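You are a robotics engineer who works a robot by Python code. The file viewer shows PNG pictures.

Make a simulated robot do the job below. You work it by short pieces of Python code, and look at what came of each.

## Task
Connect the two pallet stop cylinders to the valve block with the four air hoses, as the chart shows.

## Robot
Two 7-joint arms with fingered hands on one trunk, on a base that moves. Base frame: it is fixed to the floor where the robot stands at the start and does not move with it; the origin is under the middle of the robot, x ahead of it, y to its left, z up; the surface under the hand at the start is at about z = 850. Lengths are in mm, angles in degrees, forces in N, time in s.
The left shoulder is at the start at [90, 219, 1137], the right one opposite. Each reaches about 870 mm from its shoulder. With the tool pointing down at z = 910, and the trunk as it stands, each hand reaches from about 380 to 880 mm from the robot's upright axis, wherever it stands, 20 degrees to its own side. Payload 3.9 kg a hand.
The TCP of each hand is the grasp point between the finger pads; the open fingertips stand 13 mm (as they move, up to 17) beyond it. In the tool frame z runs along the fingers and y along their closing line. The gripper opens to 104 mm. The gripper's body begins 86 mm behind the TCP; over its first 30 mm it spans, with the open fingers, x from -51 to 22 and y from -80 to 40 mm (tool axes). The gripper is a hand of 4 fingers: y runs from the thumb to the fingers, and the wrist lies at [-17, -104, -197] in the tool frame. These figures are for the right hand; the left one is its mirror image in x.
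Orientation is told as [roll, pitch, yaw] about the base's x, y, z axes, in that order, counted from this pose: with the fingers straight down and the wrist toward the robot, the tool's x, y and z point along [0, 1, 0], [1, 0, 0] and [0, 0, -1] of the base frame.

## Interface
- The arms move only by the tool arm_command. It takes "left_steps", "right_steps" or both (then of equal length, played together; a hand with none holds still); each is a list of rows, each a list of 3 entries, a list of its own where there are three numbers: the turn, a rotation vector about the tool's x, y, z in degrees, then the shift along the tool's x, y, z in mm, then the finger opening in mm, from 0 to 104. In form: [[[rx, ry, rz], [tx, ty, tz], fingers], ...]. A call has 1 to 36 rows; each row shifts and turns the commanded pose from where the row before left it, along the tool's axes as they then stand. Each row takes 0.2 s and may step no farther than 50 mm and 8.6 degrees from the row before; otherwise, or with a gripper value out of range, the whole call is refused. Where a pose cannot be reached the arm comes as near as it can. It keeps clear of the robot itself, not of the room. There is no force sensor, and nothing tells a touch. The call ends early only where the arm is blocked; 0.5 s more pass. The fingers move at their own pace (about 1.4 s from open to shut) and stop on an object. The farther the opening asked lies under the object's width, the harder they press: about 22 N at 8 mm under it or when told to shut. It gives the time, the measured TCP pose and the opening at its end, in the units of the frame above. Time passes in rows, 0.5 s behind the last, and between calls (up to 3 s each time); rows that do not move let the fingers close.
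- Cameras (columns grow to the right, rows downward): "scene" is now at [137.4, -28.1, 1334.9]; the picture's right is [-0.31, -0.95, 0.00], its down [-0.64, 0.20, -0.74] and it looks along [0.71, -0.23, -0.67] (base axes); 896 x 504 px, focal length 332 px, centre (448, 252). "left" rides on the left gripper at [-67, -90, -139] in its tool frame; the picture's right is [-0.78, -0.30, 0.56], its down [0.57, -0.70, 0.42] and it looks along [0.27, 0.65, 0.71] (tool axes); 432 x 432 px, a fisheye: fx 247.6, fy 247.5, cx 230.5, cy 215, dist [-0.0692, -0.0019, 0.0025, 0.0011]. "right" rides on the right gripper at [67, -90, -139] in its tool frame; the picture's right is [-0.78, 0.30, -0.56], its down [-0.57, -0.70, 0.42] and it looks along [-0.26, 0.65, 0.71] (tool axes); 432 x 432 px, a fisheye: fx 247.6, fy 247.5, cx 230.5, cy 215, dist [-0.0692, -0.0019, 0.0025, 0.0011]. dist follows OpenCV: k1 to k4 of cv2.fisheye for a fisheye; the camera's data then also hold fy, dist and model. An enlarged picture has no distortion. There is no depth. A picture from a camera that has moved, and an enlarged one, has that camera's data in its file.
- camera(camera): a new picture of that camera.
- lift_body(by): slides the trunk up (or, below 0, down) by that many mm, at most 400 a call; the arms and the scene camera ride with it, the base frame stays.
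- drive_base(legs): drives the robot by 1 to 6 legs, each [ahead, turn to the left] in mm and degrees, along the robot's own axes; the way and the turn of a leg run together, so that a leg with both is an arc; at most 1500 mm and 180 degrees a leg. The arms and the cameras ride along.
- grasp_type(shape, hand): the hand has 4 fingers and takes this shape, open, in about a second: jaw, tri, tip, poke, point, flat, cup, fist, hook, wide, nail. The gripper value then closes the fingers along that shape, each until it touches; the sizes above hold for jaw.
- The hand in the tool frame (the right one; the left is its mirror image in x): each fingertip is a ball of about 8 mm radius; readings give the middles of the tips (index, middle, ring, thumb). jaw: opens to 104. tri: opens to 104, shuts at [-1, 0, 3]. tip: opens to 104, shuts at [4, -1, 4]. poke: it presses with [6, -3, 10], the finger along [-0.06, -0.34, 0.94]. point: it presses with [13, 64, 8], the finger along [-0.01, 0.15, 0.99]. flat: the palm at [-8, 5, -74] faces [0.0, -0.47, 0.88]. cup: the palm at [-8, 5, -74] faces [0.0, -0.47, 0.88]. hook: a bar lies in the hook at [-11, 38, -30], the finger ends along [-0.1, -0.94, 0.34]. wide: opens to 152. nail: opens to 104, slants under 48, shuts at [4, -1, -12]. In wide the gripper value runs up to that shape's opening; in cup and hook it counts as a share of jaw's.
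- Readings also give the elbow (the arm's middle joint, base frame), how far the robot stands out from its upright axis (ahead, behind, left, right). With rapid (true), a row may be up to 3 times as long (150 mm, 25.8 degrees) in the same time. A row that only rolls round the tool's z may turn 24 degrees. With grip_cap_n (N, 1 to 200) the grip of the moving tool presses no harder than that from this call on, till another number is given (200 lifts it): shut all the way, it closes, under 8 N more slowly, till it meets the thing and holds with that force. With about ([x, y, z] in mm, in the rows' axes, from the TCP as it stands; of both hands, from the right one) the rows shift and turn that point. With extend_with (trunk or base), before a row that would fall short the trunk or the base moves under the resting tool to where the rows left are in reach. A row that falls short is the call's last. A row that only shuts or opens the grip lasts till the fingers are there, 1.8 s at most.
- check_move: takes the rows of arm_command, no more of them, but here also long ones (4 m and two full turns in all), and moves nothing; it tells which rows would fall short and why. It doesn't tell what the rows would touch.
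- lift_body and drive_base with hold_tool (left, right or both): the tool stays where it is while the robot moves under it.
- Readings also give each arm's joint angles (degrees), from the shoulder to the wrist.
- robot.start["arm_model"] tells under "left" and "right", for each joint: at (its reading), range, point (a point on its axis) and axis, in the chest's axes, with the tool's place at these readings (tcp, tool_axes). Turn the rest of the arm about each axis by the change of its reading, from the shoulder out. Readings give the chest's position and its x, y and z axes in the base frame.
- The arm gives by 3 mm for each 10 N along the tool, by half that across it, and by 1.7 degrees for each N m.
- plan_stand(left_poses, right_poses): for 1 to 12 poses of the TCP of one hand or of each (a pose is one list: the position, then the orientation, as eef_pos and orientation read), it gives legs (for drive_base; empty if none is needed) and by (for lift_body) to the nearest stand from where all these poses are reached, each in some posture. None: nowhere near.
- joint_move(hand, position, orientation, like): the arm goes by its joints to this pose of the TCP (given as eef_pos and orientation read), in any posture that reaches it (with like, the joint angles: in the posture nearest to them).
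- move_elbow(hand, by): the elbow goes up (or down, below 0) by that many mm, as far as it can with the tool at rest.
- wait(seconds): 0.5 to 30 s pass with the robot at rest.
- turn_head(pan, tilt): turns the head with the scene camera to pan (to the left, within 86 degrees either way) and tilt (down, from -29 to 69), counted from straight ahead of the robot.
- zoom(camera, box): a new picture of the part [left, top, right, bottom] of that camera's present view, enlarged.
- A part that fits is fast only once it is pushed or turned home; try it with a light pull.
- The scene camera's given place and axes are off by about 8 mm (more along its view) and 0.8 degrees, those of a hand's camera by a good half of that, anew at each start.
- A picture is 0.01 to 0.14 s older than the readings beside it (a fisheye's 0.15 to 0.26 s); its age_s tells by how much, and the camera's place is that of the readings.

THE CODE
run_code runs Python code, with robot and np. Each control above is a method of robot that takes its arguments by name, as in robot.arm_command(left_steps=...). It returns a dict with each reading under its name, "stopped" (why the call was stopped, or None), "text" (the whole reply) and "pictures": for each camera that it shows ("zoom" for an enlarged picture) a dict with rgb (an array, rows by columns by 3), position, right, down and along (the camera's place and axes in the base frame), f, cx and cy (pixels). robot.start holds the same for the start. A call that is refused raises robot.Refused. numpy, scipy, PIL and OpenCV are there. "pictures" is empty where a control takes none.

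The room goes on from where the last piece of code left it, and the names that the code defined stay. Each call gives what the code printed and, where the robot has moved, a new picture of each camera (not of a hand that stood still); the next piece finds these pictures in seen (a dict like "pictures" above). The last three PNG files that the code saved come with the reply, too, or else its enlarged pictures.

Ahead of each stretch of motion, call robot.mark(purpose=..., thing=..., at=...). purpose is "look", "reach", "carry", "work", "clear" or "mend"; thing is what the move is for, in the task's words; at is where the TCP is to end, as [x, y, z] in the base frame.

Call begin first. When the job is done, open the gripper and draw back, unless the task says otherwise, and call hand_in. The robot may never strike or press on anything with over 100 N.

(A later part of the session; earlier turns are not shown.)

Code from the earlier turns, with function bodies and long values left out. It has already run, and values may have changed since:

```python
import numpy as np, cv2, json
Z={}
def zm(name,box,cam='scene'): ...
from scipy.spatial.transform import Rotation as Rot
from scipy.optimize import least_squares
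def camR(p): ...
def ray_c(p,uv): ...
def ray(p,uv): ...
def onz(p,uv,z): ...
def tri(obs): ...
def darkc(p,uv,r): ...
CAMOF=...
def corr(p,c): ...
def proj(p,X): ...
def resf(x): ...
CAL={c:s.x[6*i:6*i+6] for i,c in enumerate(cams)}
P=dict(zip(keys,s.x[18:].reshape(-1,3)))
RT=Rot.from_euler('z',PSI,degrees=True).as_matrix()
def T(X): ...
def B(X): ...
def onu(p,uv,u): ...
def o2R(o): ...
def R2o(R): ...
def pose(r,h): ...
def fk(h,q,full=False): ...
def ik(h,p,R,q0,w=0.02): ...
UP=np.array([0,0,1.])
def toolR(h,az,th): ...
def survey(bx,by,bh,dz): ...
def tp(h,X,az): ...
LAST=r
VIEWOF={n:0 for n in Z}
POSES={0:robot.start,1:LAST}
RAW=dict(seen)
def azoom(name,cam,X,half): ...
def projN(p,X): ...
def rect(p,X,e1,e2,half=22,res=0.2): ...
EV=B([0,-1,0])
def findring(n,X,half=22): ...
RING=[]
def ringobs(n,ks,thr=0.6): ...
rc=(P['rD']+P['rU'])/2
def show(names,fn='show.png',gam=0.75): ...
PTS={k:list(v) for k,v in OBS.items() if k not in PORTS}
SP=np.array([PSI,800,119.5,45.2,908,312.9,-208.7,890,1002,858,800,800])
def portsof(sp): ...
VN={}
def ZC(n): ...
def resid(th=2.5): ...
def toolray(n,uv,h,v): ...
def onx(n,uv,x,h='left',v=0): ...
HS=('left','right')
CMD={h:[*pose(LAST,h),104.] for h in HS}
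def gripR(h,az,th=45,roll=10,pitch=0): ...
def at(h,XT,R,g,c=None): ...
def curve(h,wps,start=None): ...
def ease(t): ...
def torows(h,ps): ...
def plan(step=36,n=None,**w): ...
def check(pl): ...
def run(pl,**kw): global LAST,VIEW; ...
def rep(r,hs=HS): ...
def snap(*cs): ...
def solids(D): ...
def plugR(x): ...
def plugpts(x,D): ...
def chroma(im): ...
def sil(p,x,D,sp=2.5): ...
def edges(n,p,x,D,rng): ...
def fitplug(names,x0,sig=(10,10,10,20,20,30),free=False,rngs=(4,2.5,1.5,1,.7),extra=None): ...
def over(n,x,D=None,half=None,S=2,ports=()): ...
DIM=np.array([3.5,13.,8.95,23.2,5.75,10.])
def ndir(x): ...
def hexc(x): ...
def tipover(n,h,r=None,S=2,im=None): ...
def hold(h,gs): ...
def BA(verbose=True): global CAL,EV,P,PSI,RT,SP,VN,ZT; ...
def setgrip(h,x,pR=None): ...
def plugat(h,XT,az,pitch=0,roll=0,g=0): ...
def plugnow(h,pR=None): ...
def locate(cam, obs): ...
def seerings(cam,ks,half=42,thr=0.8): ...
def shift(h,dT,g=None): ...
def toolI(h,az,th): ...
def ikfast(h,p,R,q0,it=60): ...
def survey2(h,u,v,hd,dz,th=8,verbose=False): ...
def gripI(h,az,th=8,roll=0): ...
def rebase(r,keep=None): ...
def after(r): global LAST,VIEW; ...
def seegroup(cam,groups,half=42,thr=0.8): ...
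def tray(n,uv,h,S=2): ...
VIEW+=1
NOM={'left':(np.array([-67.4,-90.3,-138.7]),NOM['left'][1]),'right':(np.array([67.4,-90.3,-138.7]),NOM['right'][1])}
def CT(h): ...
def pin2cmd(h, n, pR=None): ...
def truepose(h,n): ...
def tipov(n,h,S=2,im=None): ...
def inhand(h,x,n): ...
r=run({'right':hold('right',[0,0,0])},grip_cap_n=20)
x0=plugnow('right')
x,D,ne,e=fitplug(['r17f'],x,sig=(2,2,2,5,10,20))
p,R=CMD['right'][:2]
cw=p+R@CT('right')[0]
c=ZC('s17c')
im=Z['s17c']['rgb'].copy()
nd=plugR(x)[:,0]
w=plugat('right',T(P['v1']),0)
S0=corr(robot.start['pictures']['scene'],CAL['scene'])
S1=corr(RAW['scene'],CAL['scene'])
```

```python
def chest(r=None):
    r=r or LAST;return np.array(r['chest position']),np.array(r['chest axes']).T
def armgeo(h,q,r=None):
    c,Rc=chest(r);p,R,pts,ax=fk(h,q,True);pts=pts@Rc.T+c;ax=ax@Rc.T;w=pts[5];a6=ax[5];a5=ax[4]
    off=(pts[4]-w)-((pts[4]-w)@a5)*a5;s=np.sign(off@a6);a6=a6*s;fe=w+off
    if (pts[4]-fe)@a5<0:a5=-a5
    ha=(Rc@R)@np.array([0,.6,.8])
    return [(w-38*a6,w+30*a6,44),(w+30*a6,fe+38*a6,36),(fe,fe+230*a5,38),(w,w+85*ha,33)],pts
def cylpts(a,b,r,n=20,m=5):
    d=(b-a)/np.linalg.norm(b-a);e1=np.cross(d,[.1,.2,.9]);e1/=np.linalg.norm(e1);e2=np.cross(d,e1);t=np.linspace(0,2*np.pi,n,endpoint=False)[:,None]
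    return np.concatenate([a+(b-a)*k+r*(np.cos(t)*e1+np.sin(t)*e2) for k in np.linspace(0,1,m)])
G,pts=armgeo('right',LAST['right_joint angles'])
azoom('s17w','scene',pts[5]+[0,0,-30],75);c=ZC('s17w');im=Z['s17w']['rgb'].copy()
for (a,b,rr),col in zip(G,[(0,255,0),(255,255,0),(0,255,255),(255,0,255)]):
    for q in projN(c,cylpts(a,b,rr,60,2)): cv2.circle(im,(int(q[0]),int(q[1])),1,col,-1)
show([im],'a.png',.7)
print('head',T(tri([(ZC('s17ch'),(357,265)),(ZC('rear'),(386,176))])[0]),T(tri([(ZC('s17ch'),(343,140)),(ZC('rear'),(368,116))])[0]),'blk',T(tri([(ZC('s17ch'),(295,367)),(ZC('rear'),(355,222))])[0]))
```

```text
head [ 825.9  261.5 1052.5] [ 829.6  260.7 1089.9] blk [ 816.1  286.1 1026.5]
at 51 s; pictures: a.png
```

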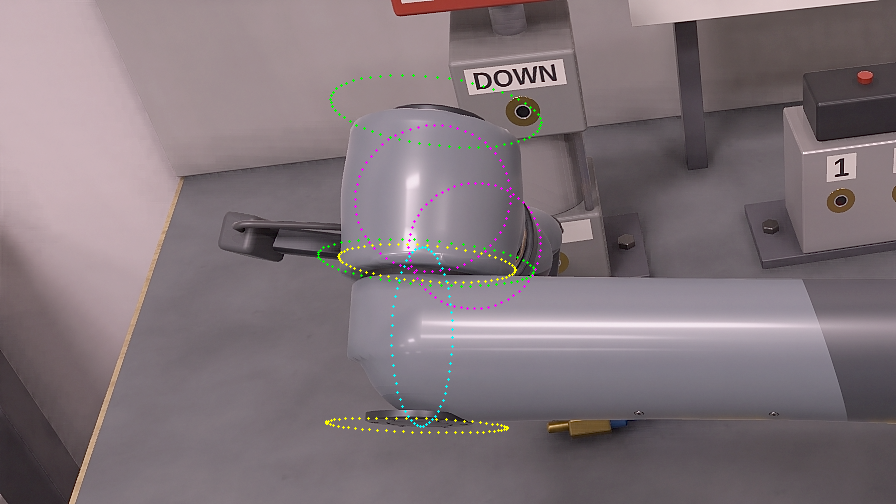

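```python
def armgeo(h,q,r=None):
    c,Rc=chest(r);p,R,pts,ax=fk(h,q,True);pts=pts@Rc.T+c;ax=ax@Rc.T;w=pts[5];a6=ax[5];a5=ax[4]
    off=(pts[4]-w)-((pts[4]-w)@a5)*a5;s=np.sign(off@a6);a6=a6*s;fe=w+off
    if (pts[4]-fe)@a5<0:a5=-a5
    ha=(Rc@R)@np.array([0,.6,.8])
    return [(w-37*a6,w+30*a6,38),(w+30*a6,fe+34*a6,32),(fe,fe+230*a5,33),(w,w+85*ha,33)],pts
def boxes():
    u=SP[1];b={'valve':([u,SP[2]-163,850],[u+64,SP[2]+25,940]),'sol':([u+5,SP[2]-156,940],[u+52,SP[2]+18,973]),'chart':([905,-135,850],[960,248,1260])}
    for k,v in (('r',SP[5]),('e',SP[6])):
        b[k+'lo']=([u,v-36,850],[u+72,v+36,917]);b[k+'mid']=([u+3,v-32,917],[u+69,v+32,978]);b[k+'up']=([u,v-36,978],[u+72,v+36,1031]);b[k+'head']=([u+19,v-61,1050],[u+54,v+61,1093])
    return b
def bdist(PT):
    best=(1e9,'')
    for k,(lo,hi) in boxes().items():
        d=np.maximum(np.array(lo)-PT,PT-np.array(hi));sd=np.linalg.norm(np.maximum(d,0),axis=1)+np.minimum(d.max(1),0)
        if sd.min()<best[0]:best=(round(float(sd.min()),1),k)
    return best
def seg(a,b,n=5): return np.linspace(a,b,n)
HANDP=np.concatenate([seg([8,-18,-13],[10.5,-44,-17]),seg([10.5,-44,-17],[11,-52,-24]),seg([11,-52,-24],[14,-54,-52]),seg([14,-54,-52],[24,-50,-80]),seg([22,-80,-86],[22,40,-86],9),seg([22,-80,-116],[22,40,-116],9),seg([16,12,-12],[18,34,-15]),seg([18,34,-15],[20,46,-38]),seg([20,46,-38],[22,36,-86]),seg([-42,44,-28],[-2,44,-28])])
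def clear(h,w,q0=None,r=None):
    c,Rc=chest(r);p,R=w[:2];q0=LAST[h+'_joint angles'] if q0 is None else q0
    q,e,m,pts=ikfast(h,Rc.T@(p-c),Rc.T@R,q0,it=30);G,_=armgeo(h,q,r)
    A=np.concatenate([cylpts(*g) for g in G])@RT;sg=np.array([1 if h=='right' else -1,1,1]);o,Rcam=CT(h)
    C=(p+cylpts(o+4*Rcam[:,2],o-26*Rcam[:,2],16)@R.T)@RT;H=(p+(HANDP*sg)@R.T)@RT
    return q,round(e,1),'arm',bdist(A),'cam',bdist(C),'hand',bdist(H)
v1=T(P['v1'])
for ro in (0,10,20,30):
    for q0 in ([70,45,-60,60,20,-90,130],[56,40,-60,95,30,-85,160]):
        o=clear('right',plugat('right',v1,0,roll=ro),q0);print(ro,o[0].round(0),*o[1:])
```

```text
0 [  95.   48. -111.   71.   94.  -98.  160.] 0.0 arm (5.6, 'rhead') cam (16.7, 'chart') hand (2.1, 'valve')
0 [  95.   48. -110.   71.   94.  -98.  160.] 0.0 arm (5.6, 'rhead') cam (16.7, 'chart') hand (2.1, 'valve')
10 [  91.   55. -101.   74.   93.  -96.  158.] 0.0 arm (31.9, 'rhead') cam (16.7, 'chart') hand (2.1, 'valve')
10 [  90.   55. -100.   74.   93.  -96.  158.] 0.0 arm (31.9, 'rhead') cam (16.7, 'chart') hand (2.1, 'valve')
20 [ 84.  61. -89.  77.  92. -94. 156.] 0.0 arm (49.2, 'sol') cam (16.7, 'chart') hand (2.1, 'valve')
20 [ 83.  61. -87.  77.  91. -95. 156.] 0.0 arm (49.2, 'sol') cam (16.7, 'chart') hand (2.1, 'valve')
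30 [ 75.  65. -75.  78.  92. -93. 152.] 0.0 arm (51.0, 'sol') cam (16.7, 'chart') hand (-2.5, 'sol')
30 [ 74.  64. -74.  78.  91. -93. 152.] 0.0 arm (51.0, 'sol') cam (16.7, 'chart') hand (-2.5, 'sol')
at 51 s; pictures: none, as the robot has not moved
```

```python
def pathclear(pl,h,every=2):
    q=LAST[h+'_joint angles'];b={'arm':(1e9,),'cam':(1e9,),'hand':(1e9,)};em=0
    for w in pl[h][::-1][::every][::-1]:
        o=clear(h,w,q);q=o[0];em=max(em,o[1])
        for k,i in (('arm',3),('cam',5),('hand',7)): b[k]=min(b[k],o[i])
    print('clear',b,'ik err',em,'end q',q.round(0))
def settle(pl,k=2):
    for h in pl: pl[h]=pl[h]+[pl[h][-1]]*k
    return pl
pl=settle(plan(step=26,right=[plugat('right',[728,360,900],80),plugat('right',[712,275,915],52,roll=5),plugat('right',[735,160,908],14,roll=12),plugat('right',v1+[-31,0,0],0,roll=13)]))
print(len(pl['right']));pathclear(pl,'right');check(pl)
```

```text
28
clear {'arm': (58.1, 'rhead'), 'cam': (32.4, 'rhead'), 'hand': (18.3, 'rlo')} ik err 0 end q [  99.   61. -112.   86.  101.  -88.  162.]
every row is in reach
right fingertips at the last pose, as now bent (base frame): [[765.0, -39.0, 899.0], [749.0, -23.0, 944.0], [732.0, -13.0, 950.0], [771.0, -11.0, 905.0]]
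at 51 s; pictures: scene
```

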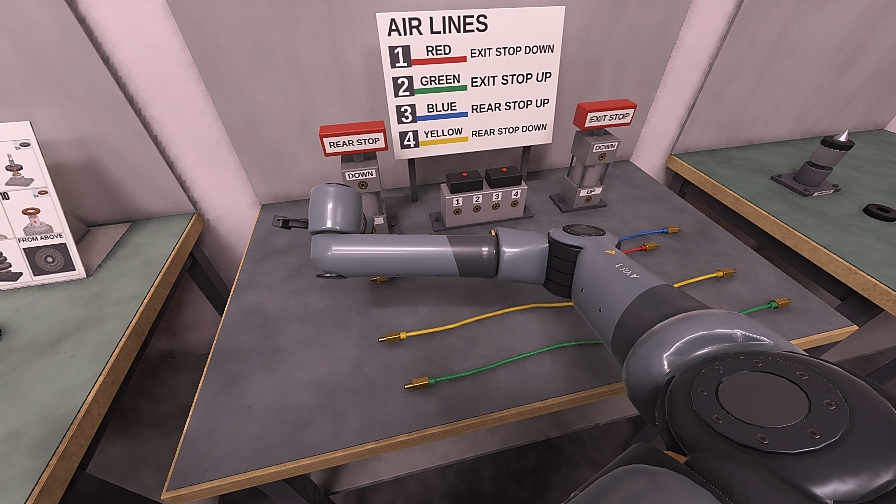

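```python
robot.mark(purpose='carry',thing='red hose, left plug to valve port 1',at=list(pl['right'][-1][0]))
r=run(pl);snap('right','scene')
x0=plugnow('right');azoom('r18f','right',B(x0[:3]),50);pin2cmd('right','r18f');azoom('s18f','scene',B(x0[:3]+[10,0,0]),42)
x,D,ne,e=fitplug(['r18f'],x0,sig=(2,2,2,8,10,20));print(x0,x,ne,e);inhand('right',x,'r18f')
show([tipov('r18f','right',im=over('r18f',x,half=432))],'a.png',.6);show([over('s18f',x,half=400,ports=['v1'])],'b.png',.7)
```

```text
t 56.2 stopped None chest z 1120.7
  right pinchT [758.4 124.  901.9] err [0.9 1.2 0.9] rot [-0.12  0.05 -0.11] w 9.3 tips [8.2, 10.5, -11.6] [0.1, -15.4, -13.7] q [69.4, 60.5, -68.1, 85.7, 77.0, -109.3, 161.9] elb [ 475.9  -29.  1118.8]
[773.1 125.3 899.5   0.   -0.    7.8] [773.8 125.8 900.3  -1.6   3.3   9.4] [169] 0.5679591633880287
  tips in plug frame [array([-15.2, -15.1,  -1.3]), array([-15.8,  11.3,   5.3])] origin in tool [18.5 -8.3 -9.6] dir [ 0.959 -0.278  0.048] roll 9.4
at 56 s; pictures: scene, right, a.png, b.png
```

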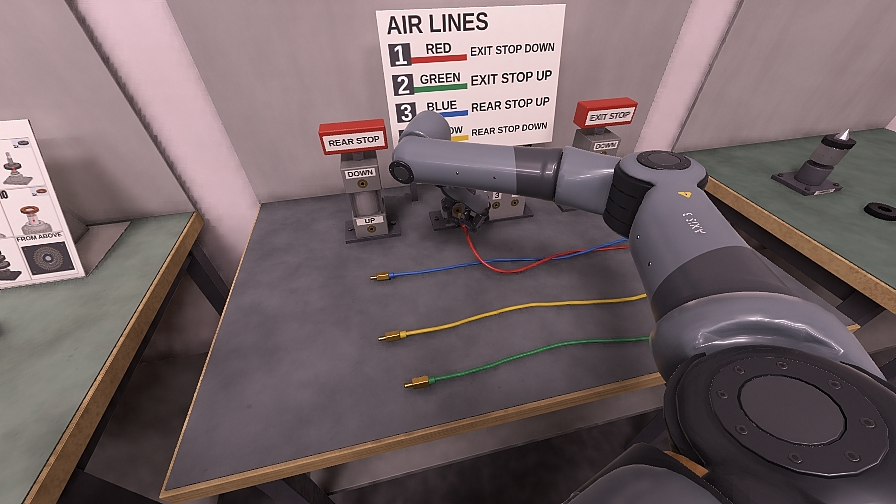

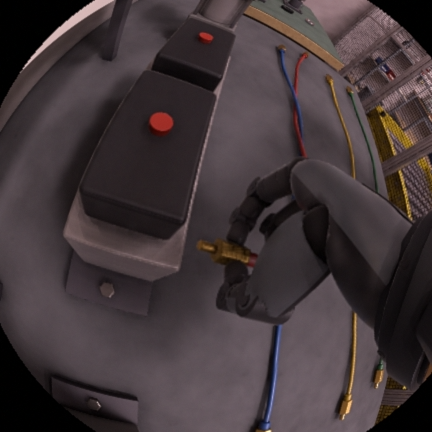

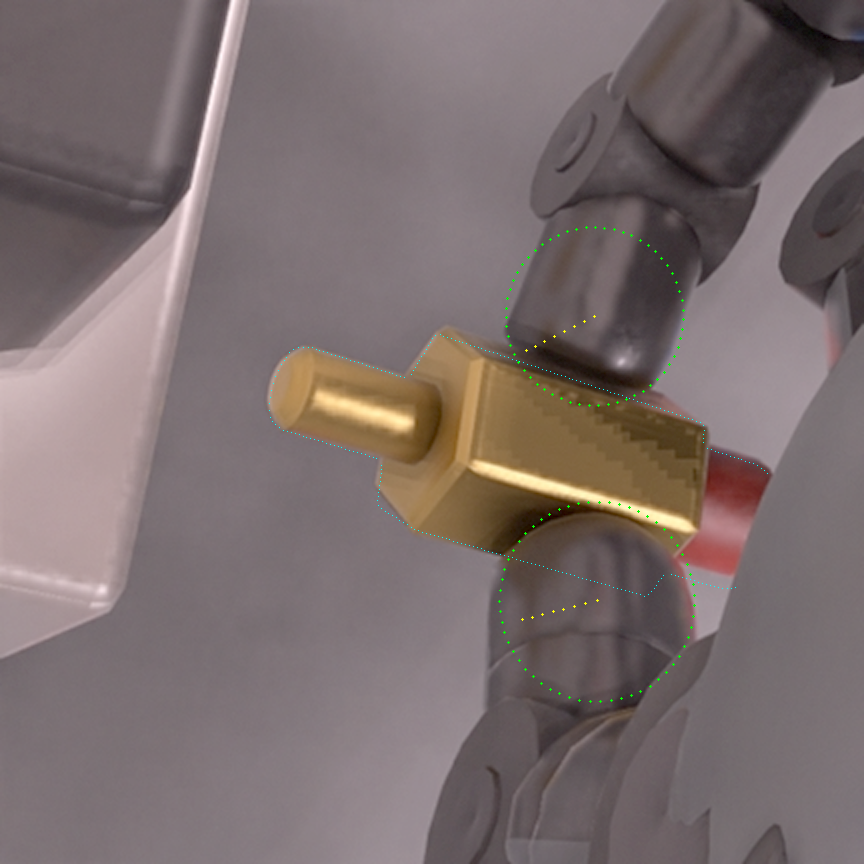

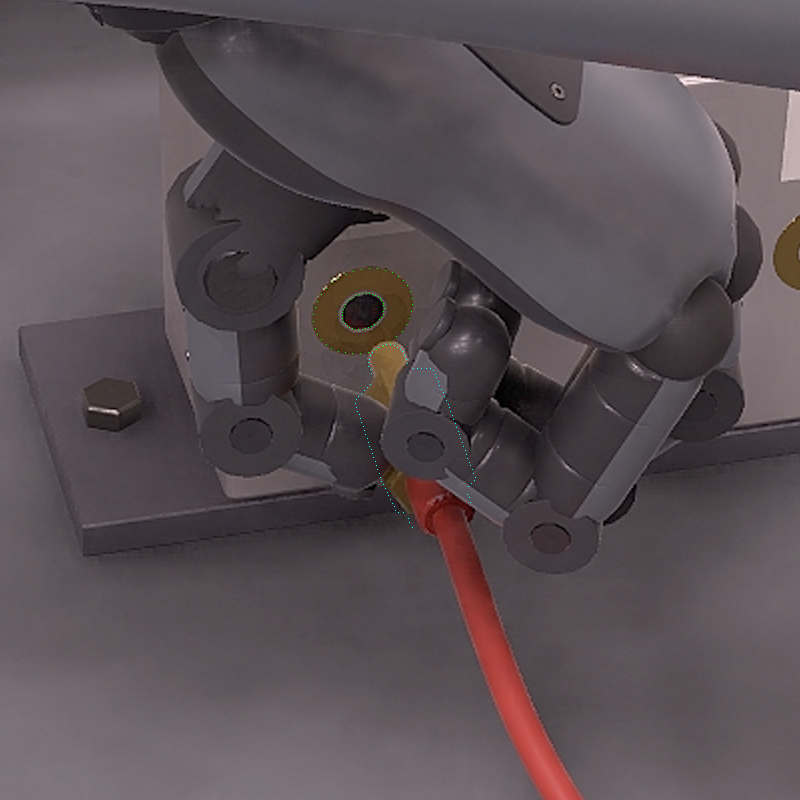

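```python
uv,sc,ab,im=findring('s18f',P['v1']);print(sc,ab);obs=[('s18f',P['v1'],uv)]
azoom('s18r','scene',rc,42)
for k in ('rD','rU'):
    uv,sc,ab,im=findring('s18r',P[k]);print(sc,ab);obs.append(('s18r',P[k],uv))
locate('scene',obs)
def findbutton(n,X):
    p=ZC(n);im,g=rect(p,X,EV,B([-1,0,0]),half=14,res=.2);f=im.astype(np.float32);red=(f[...,0]-f[...,1])/(f.sum(2)+60)
    return im,red
azoom('r18b','right',P['b1'],40);azoom('r18p','right',P['pVL']+B([15,-5,0]),45)
ims=[]
for n,ks in (('r18b',['b1']),('r18p',['pVL'])):
    im=cv2.resize(Z[n]['rgb'],None,fx=2,fy=2,interpolation=cv2.INTER_CUBIC)
    for k in ks:
        q=projN(ZC(n),P[k])*2;print(n,k,q/2);cv2.circle(im,(int(q[0]),int(q[1])),2,(0,255,0),-1)
    ims.append(im)
show(ims,'a.png')
x,D,ne,e=fitplug(['r18f','s18f'],x,sig=(2,2,2,8,10,20));print(x,ne,e,'tip-port',x[:3]+13*ndir(x)-v1)
show([over('r18f',x,half=300),over('s18f',x,half=150,S=3,ports=['v1'])],'b.png',.7)
```

```text
0.8748622 (np.float64(-0.12285133004188431), np.float64(-0.11308027505874563))
0.9615392 (np.float64(-0.14033985733985865), np.float64(-0.0469141125679009))
0.95782137 (np.float64(-0.12369163632392777), np.float64(-0.03410999774932755))
VN ('scene', 18) [ 0.06  0.01  0.07 -0.    0.    0.01] res [-0.   0.1  0.  -0.   0.  -0.1]
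r18b b1 [230.1 253.2]
r18p pVL [312.6 213.8]
[773.8 125.7 900.4  -1.4   3.6  10. ] [168, 25] 0.6462332361228443 tip-port [-17.4   0.1   1.7]
at 56 s; pictures: a.png, b.png
```

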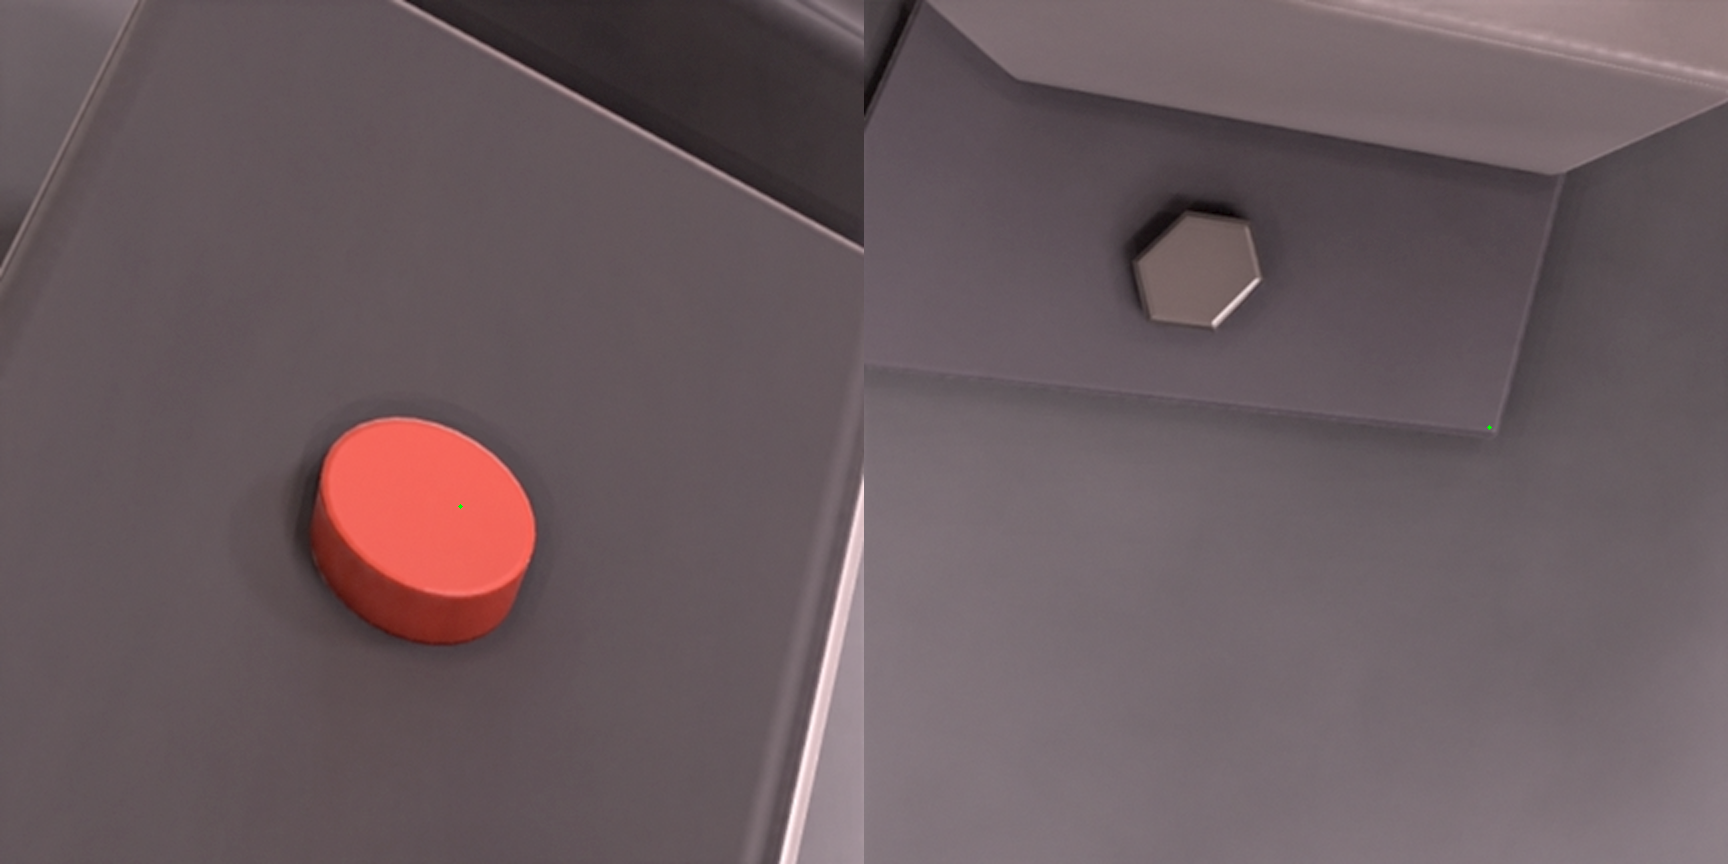

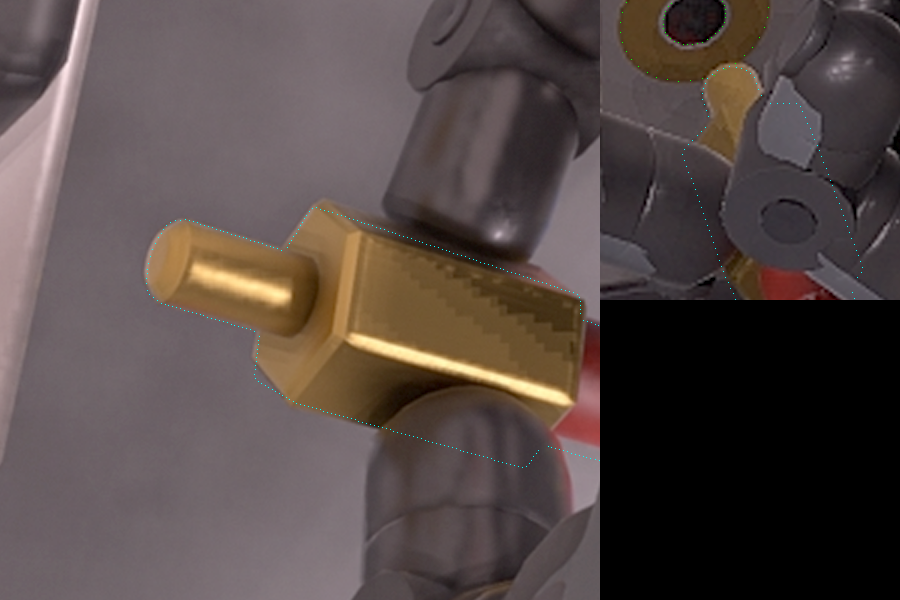

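```python
PTS['b1'].append(('r18b',(214,253.5)));PTS['pVL'].append(('r18p',(314.5,216)))
def relocate(h,obs,sig=1.2):
    # translation-mainly fit about the present VN, landmarks good to ~0.6 mm
    key=(h,VIEWOF[obs[0][0]]);v0=VN[key].copy()
    def f(v):
        r=[(v-v0)/[sig,sig,sig,.1,.1,.1]]
        for n,X,uv in obs:
            p=corr(Z[n],CAL[h]+v);sc=p['f']/(camR(p)[:,2]@(X-p['position']));r.append((projN(p,X)-uv)/(.6*sc))
        return np.concatenate(r)
    s=least_squares(f,v0);VN[key]=s.x;print('shift T',T(camR(Z[obs[0][0]])@(s.x-v0)[:3]),'res',s.fun[6:])
relocate('right',[('r18b',P['b1'],np.array((214,253.5))),('r18p',P['pVL'],np.array((314.5,216)))])
def corners(n,l,S=2):
    def ex(y):
        R=plugR(y);o=B(y[:3]);p=ZC(n);sc=p['f']/np.linalg.norm(o-p['position'])
        return np.concatenate([(projN(p,o+R@np.array([-.25 if e=='f' else -DIM[3]+.25,(DIM[2]-.15)*np.cos(np.radians(a)),(DIM[2]-.15)*np.sin(np.radians(a))]))-np.array(uv)/S)/sc/0.08 for e,a,uv in l])
    return ex
ex=corners('r18f',[('f',60,(467,463)),('r',60,(696,530)),('f',120,(478,361)),('r',120,(706,428)),('f',0,(414,528))])
x,D,ne,e=fitplug(['r18f','s18f'],x,sig=(2,2,2,8,10,20),extra=ex);print(x,ne,e,'tip-port',x[:3]+13*ndir(x)-v1,ex(x))
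inhand('right',x,'r18f');setgrip('right',x)
pl=settle(plan(step=6,right=[plugat('right',v1+[-16,0,0],0,roll=0)]));pathclear(pl,'right')
o=clear('right',plugat('right',v1,0));print(o)
```

```text
shift T [-0.5 -0.4  0. ] res [ 1.6  0.1 -1.4 -0.2]
[773.5 125.4 901.1   0.1   5.6   0.5] [160, 29] 0.6238573124740395 tip-port [-17.7   0.2   2.8] [-0.3  0.2  0.8 -1.1  3.9 -3.2 -0.   0.6 -1.8  3. ]
  tips in plug frame [array([-15.9, -14.7,  -1.4]), array([-15.5,  11.7,   5.1])] origin in tool [ 18.7  -8.5 -10.3] dir [ 0.95  -0.312  0.015] roll 0.5
clear {'arm': (37.9, 'rhead'), 'cam': (17.2, 'chart'), 'hand': (9.2, 'sol')} ik err 0 end q [  96.   55. -109.   73.  104.  -94.  154.]
(array([  93.2,   52. , -105. ,   66.6,  101.6,  -96.1,  151.1]), np.float64(0.0), 'arm', (26.2, 'rhead'), 'cam', (1.2, 'chart'), 'hand', (1.6, 'valve'))
at 56 s; pictures: none, as the robot has not moved
```

```python
_boxes=boxes
def boxes():
    b=_boxes();b.pop('chart')
    for z in range(990,1200,15): b['chart%d'%z]=([904+(z-994)*0.212,-135,z],[1000,248,z+15])
    return b
def tipat(h,tipT,az=0,pitch=0,roll=0,g=0):
    d=T(plugR([0,0,0,az,pitch,0])[:,0]);return plugat(h,np.array(tipT)-13*d,az,pitch,roll,g)
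print(clear('right',plugat('right',v1,0,1.5))[2:])
pl=settle(plan(step=6,right=[tipat('right',v1+[-3.5,0,0],0,1.5)]))
robot.mark(purpose='carry',thing='red hose, left plug to valve port 1',at=list(pl['right'][-1][0]))
r=run(pl);snap('right','scene')
x0=plugnow('right');azoom('r19f','right',B(x0[:3]),50);pin2cmd('right','r19f');azoom('s19f','scene',B(x0[:3]+[10,0,0]),42)
azoom('s19r','scene',rc,42);locate('scene',[('s19r',P[k],findring('s19r',P[k])[0]) for k in ('rD','rU')])
show([over('r19f',x0,half=432)],'a.png',.6);show([over('s19f',x0,half=300,S=5,ports=['v1'])],'b.png',.7)
```

```text
('arm', (31.2, 'rhead'), 'cam', (16.3, 'chart1050'), 'hand', (1.8, 'valve'))
t 57.8 stopped None chest z 1120.7
  right pinchT [770.2 122.1 900.6] err [-1.4 -0.6  0.3] rot [-0.3  -0.02 -0.18] w 9.3 tips [8.2, 10.5, -11.6] [0.1, -15.4, -13.7] q [71.4, 55.8, -69.0, 76.0, 77.8, -111.2, 156.2] elb [ 487.1   -1.6 1117.3]
VN ('scene', 19) [-0.01  0.05  0.12  0.    0.   -0.  ] res [-0.   0.1  0.  -0.1]
at 58 s; pictures: scene, right, a.png, b.png
```

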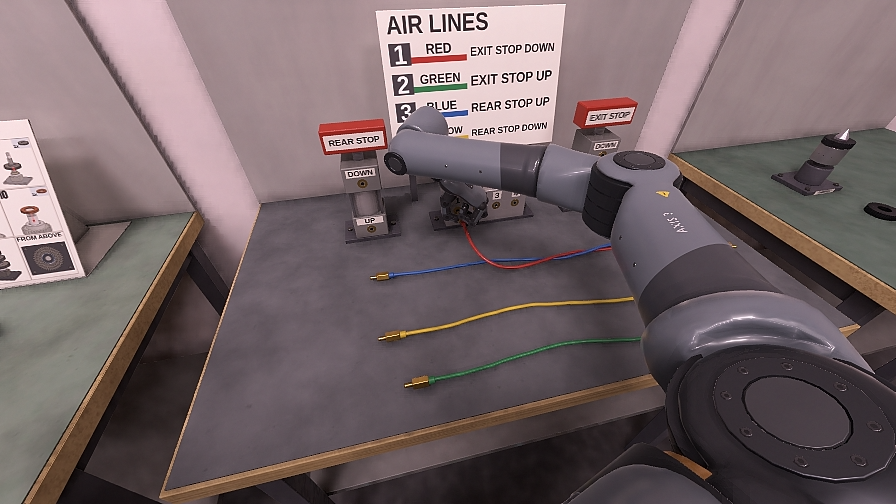

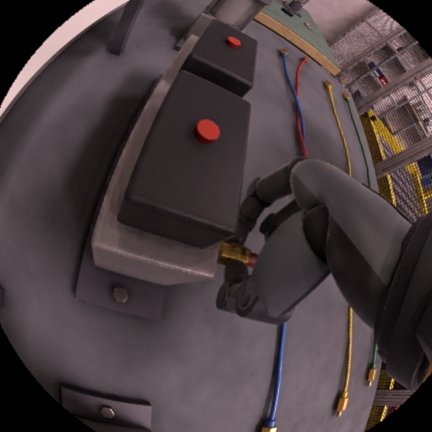

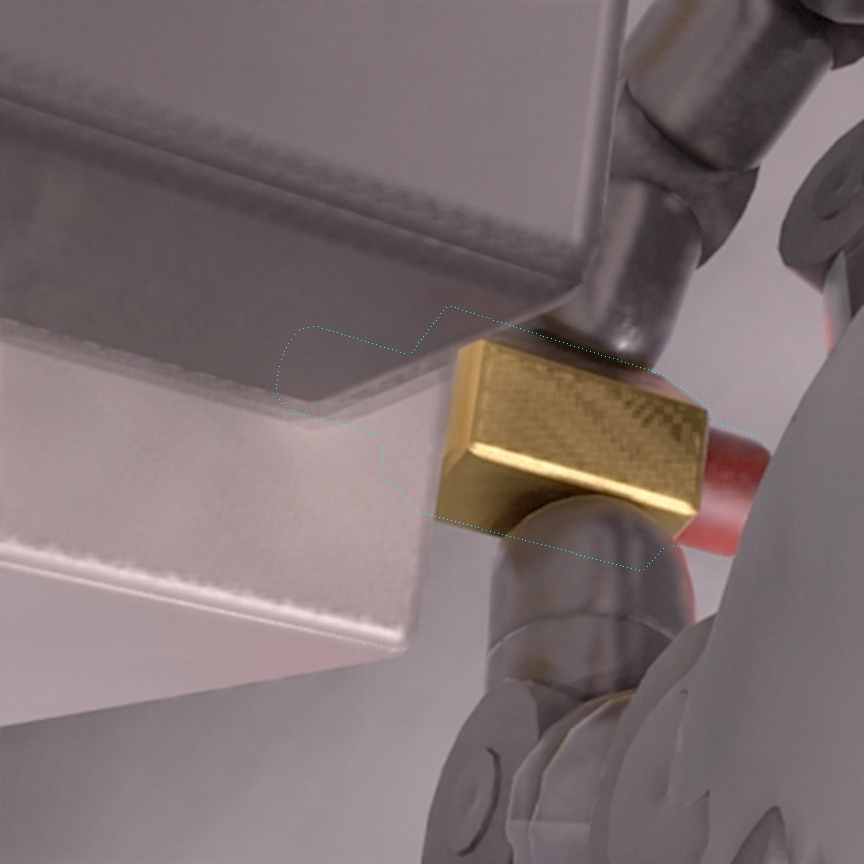

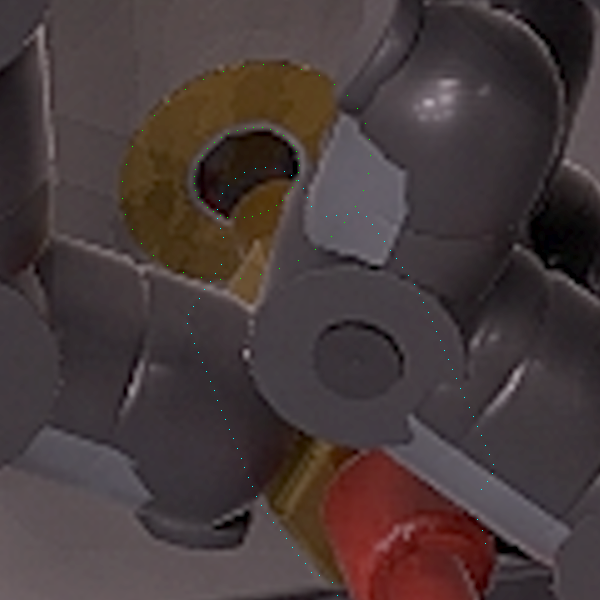

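```python
def over(n,x,D=None,half=None,S=2,ports=(),cen=None,dot=1):
    p=ZC(n);D=DIM if D is None else D;im=cv2.resize(Z[n]['rgb'],None,fx=S,fy=S,interpolation=cv2.INTER_CUBIC);rad=0 if S<3 else dot
    for i,a,b,t,nr,q,w in sil(p,x,D,sp=1.5): cv2.circle(im,(int(q[0]*S),int(q[1]*S)),rad,(0,255,255),-1)
    for k in ports:
        a=np.linspace(0,2*np.pi,30)
        for rr in (4.1,9.7):
            for q in projN(p,P[k]+rr*(np.cos(a)[:,None]*EV+np.sin(a)[:,None]*UP)): cv2.circle(im,(int(q[0]*S),int(q[1]*S)),rad,(0,255,0),-1)
    c=(projN(p,B(x[:3]) if cen is None else cen)*S).astype(int);half=half or 216
    a=int(np.clip(c[0]-half,0,im.shape[1]-2*half));b=int(np.clip(c[1]-half,0,im.shape[0]-2*half));return im[b:b+2*half,a:a+2*half]
def marks(n,ks,S=2):
    im=cv2.resize(Z[n]['rgb'],None,fx=S,fy=S,interpolation=cv2.INTER_CUBIC)
    for k in ks:
        q=projN(ZC(n),P[k] if isinstance(k,str) else k)*S;print(n,k,q);cv2.circle(im,(int(q[0]),int(q[1])),2,(0,255,0),-1)
    return im
azoom('r19b','right',P['b1'],40);azoom('r19p','right',P['pVL']+B([15,-5,0]),45)
show([marks('r19b',['b1']),marks('r19p',['pVL'])],'a.png')
show([over('s19f',x0,half=300,S=8,ports=['v1'],cen=B(x0[:3]+[8,0,0])),over('s19f',x0+[0,0,500,0,0,0],half=300,S=8,cen=B(x0[:3]+[8,0,0]))],'b.png',.55)
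```

```text
r19b b1 [427.1 473.6]
r19p pVL [630.1 408.5]
at 58 s; pictures: a.png, b.png
```

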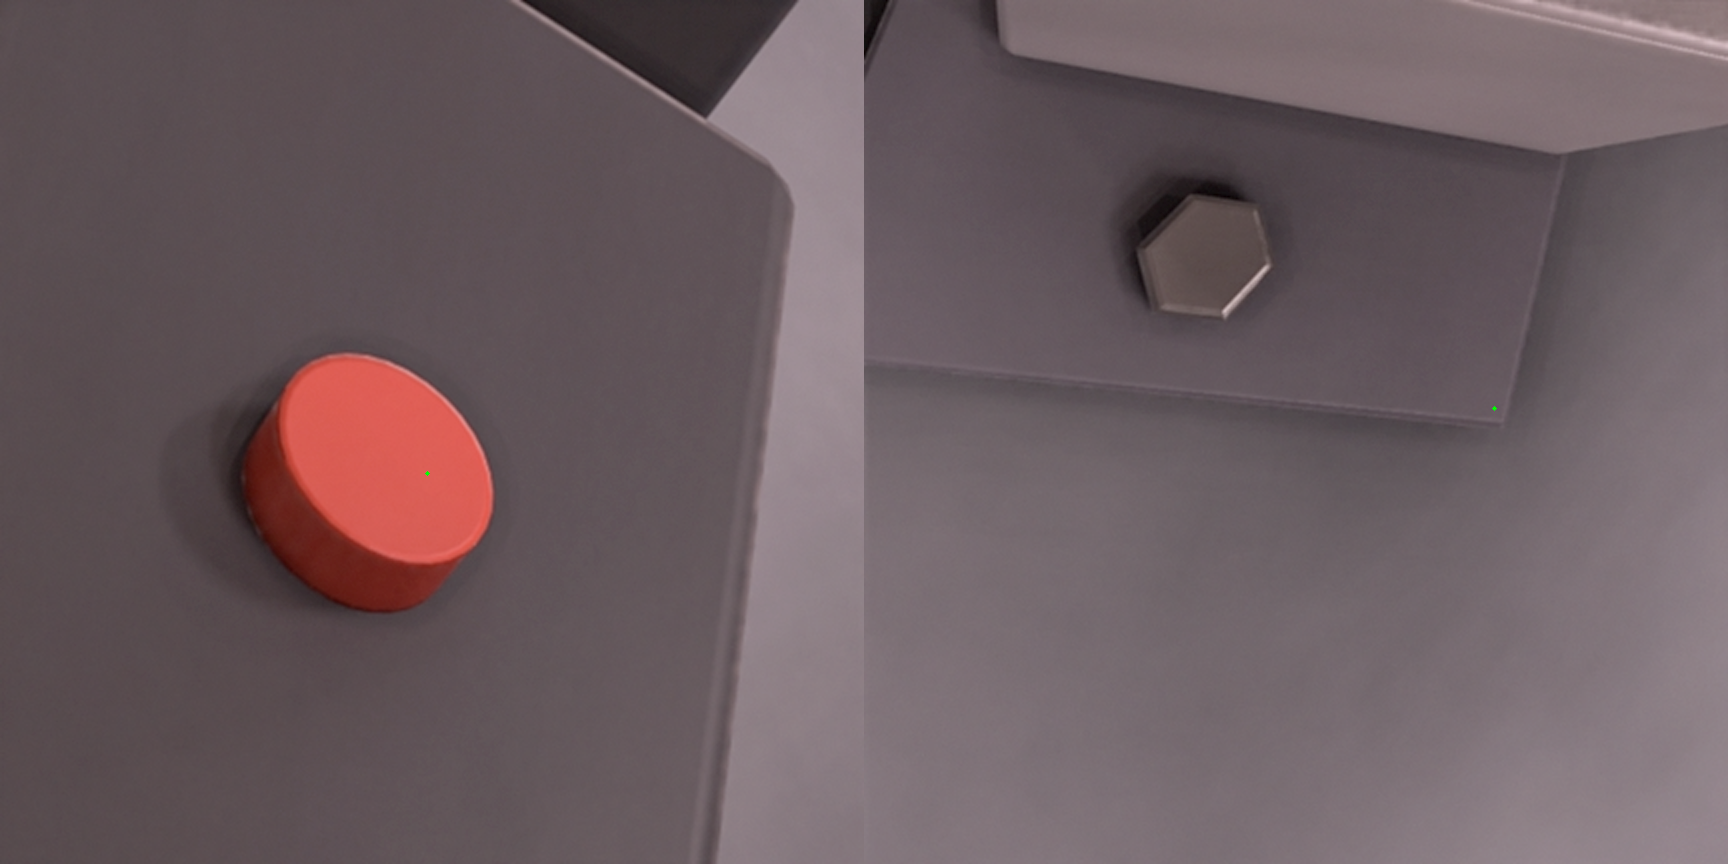

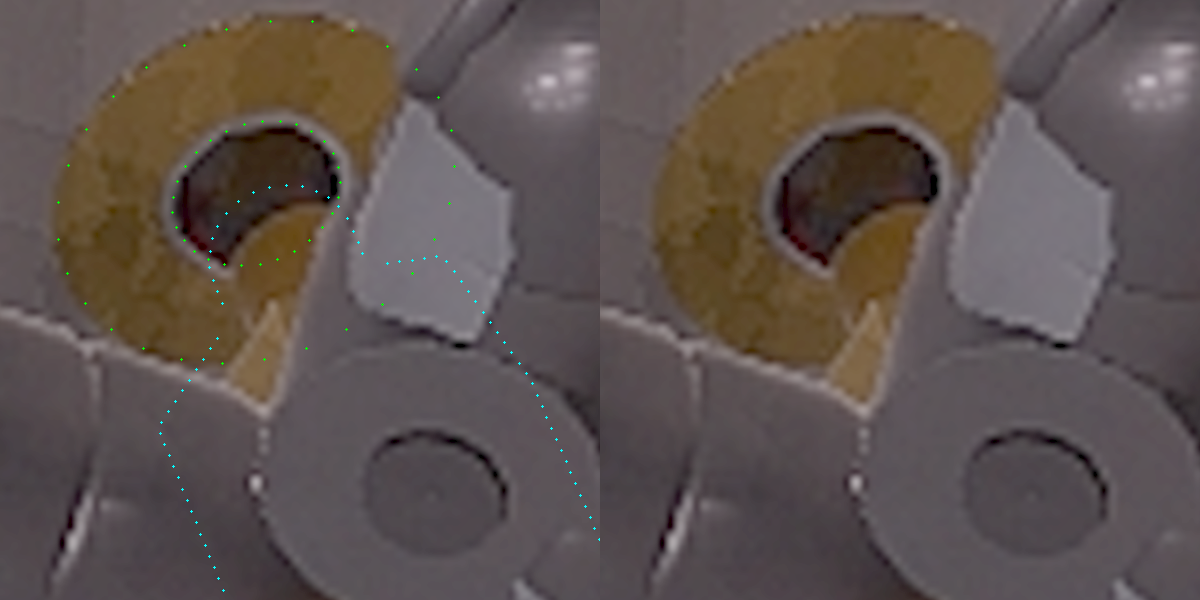

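```python
ws=[shift('right',[d,0.8,0.5]) for d in (1.5,4.5,8,11.5,15,18,20,20,20)]
robot.mark(purpose='work',thing='red hose, left plug into valve port 1',at=list(ws[-1][0]))
r=run({'right':ws});snap('right','scene')
xh=np.r_[T(P['v1']),0,0,0]
azoom('r20f','right',CMD['right'][0],50);pin2cmd('right','r20f');azoom('s20f','scene',P['v1'],42)
azoom('s20r','scene',rc,42);locate('scene',[('s20r',P[k],findring('s20r',P[k])[0]) for k in ('rD','rU')])
show([over('r20f',plugnow('right'),half=432)],'a.png',.6);show([over('s20f',xh,half=400,S=6,ports=['v1'])],'b.png',.6)
```

```text
t 59.8 stopped None chest z 1125.8
  right pinchT [787.5 123.5 901.9] err [-4.1 -0.   1.1] rot [-0.3  -0.02 -0.18] w 7.9 tips [8.2, 10.5, -11.6] [-1.5, -14.2, -14.8] q [72.8, 51.9, -70.4, 68.3, 76.5, -109.9, 152.6] elb [ 497.4   14.8 1118.3]
VN ('scene', 20) [0.04 0.   0.03 0.   0.   0.  ] res [-0.  0.  0. -0.]
at 60 s; pictures: scene, right, a.png, b.png
```

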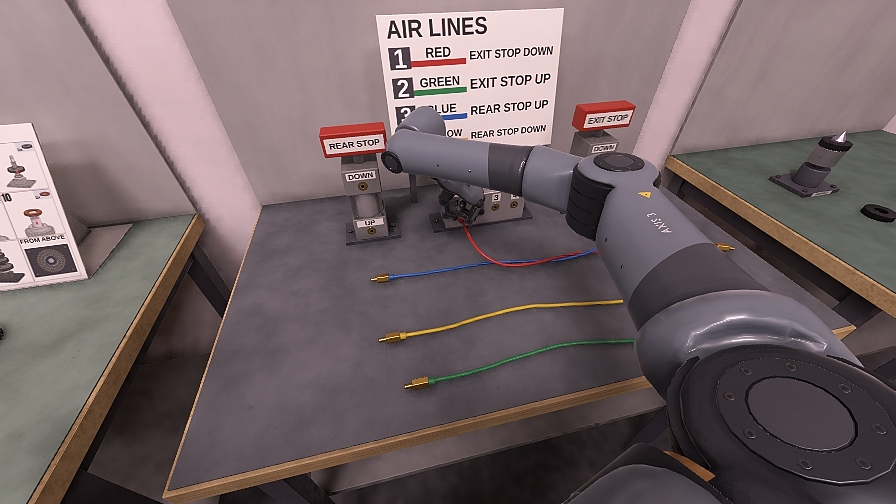

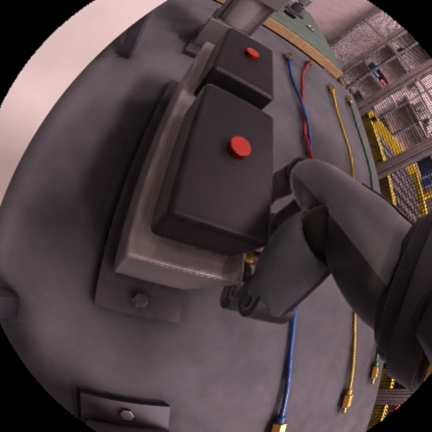

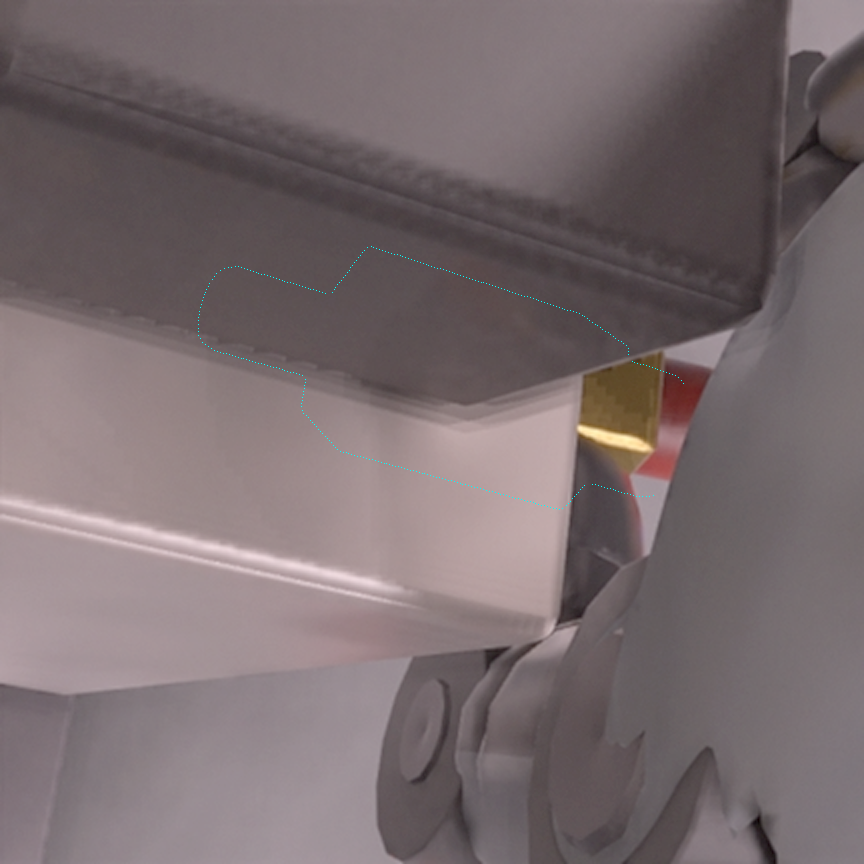

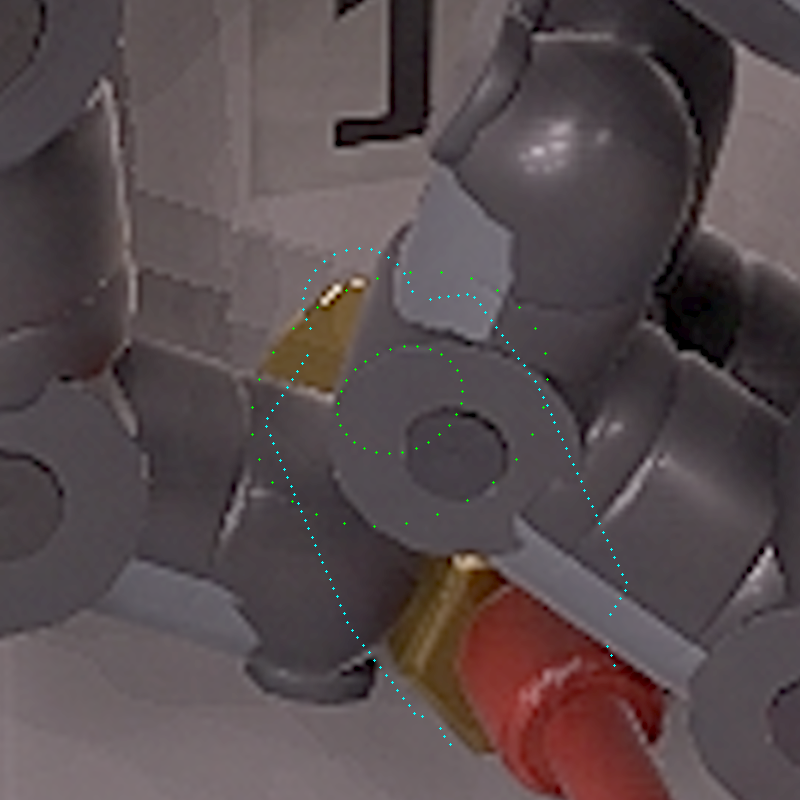

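```python
PTS['b1'].append(('r19b',(193,229)));PTS['pVL'].append(('r19p',(320,214)))
azoom('r20b','right',P['b1'],40);azoom('r20p','right',P['pVL']+B([15,-5,0]),45)
show([marks('r20b',['b1']),marks('r20p',['pVL'])],'a.png')
im=over('s20f',xh+[0,0,500,0,0,0],half=400,S=6,cen=B(xh[:3]+[-20,0,0]));c=ZC('s20f');cc=(projN(c,B(xh[:3]+[-20,0,0]))*6).astype(int)-400
a=np.linspace(0,2*np.pi,30)[:,None]
for d,rr,col in ((-23.2,5.75,(0,255,255)),(-32.2,5.75,(0,255,0)),(-33.2,3.5,(255,255,0))):
    for q in projN(c,P['v1']+B([d,0,0])+rr*(np.cos(a)*EV+np.sin(a)*UP))*6-cc: cv2.circle(im,(int(q[0]),int(q[1])),1,col,-1)
print(cc);show([im],'b.png',.6)
```

```text
r20b b1 [507.5 516.4]
r20p pVL [651.8 419.4]
[2353 1280]
at 60 s; pictures: a.png, b.png
```

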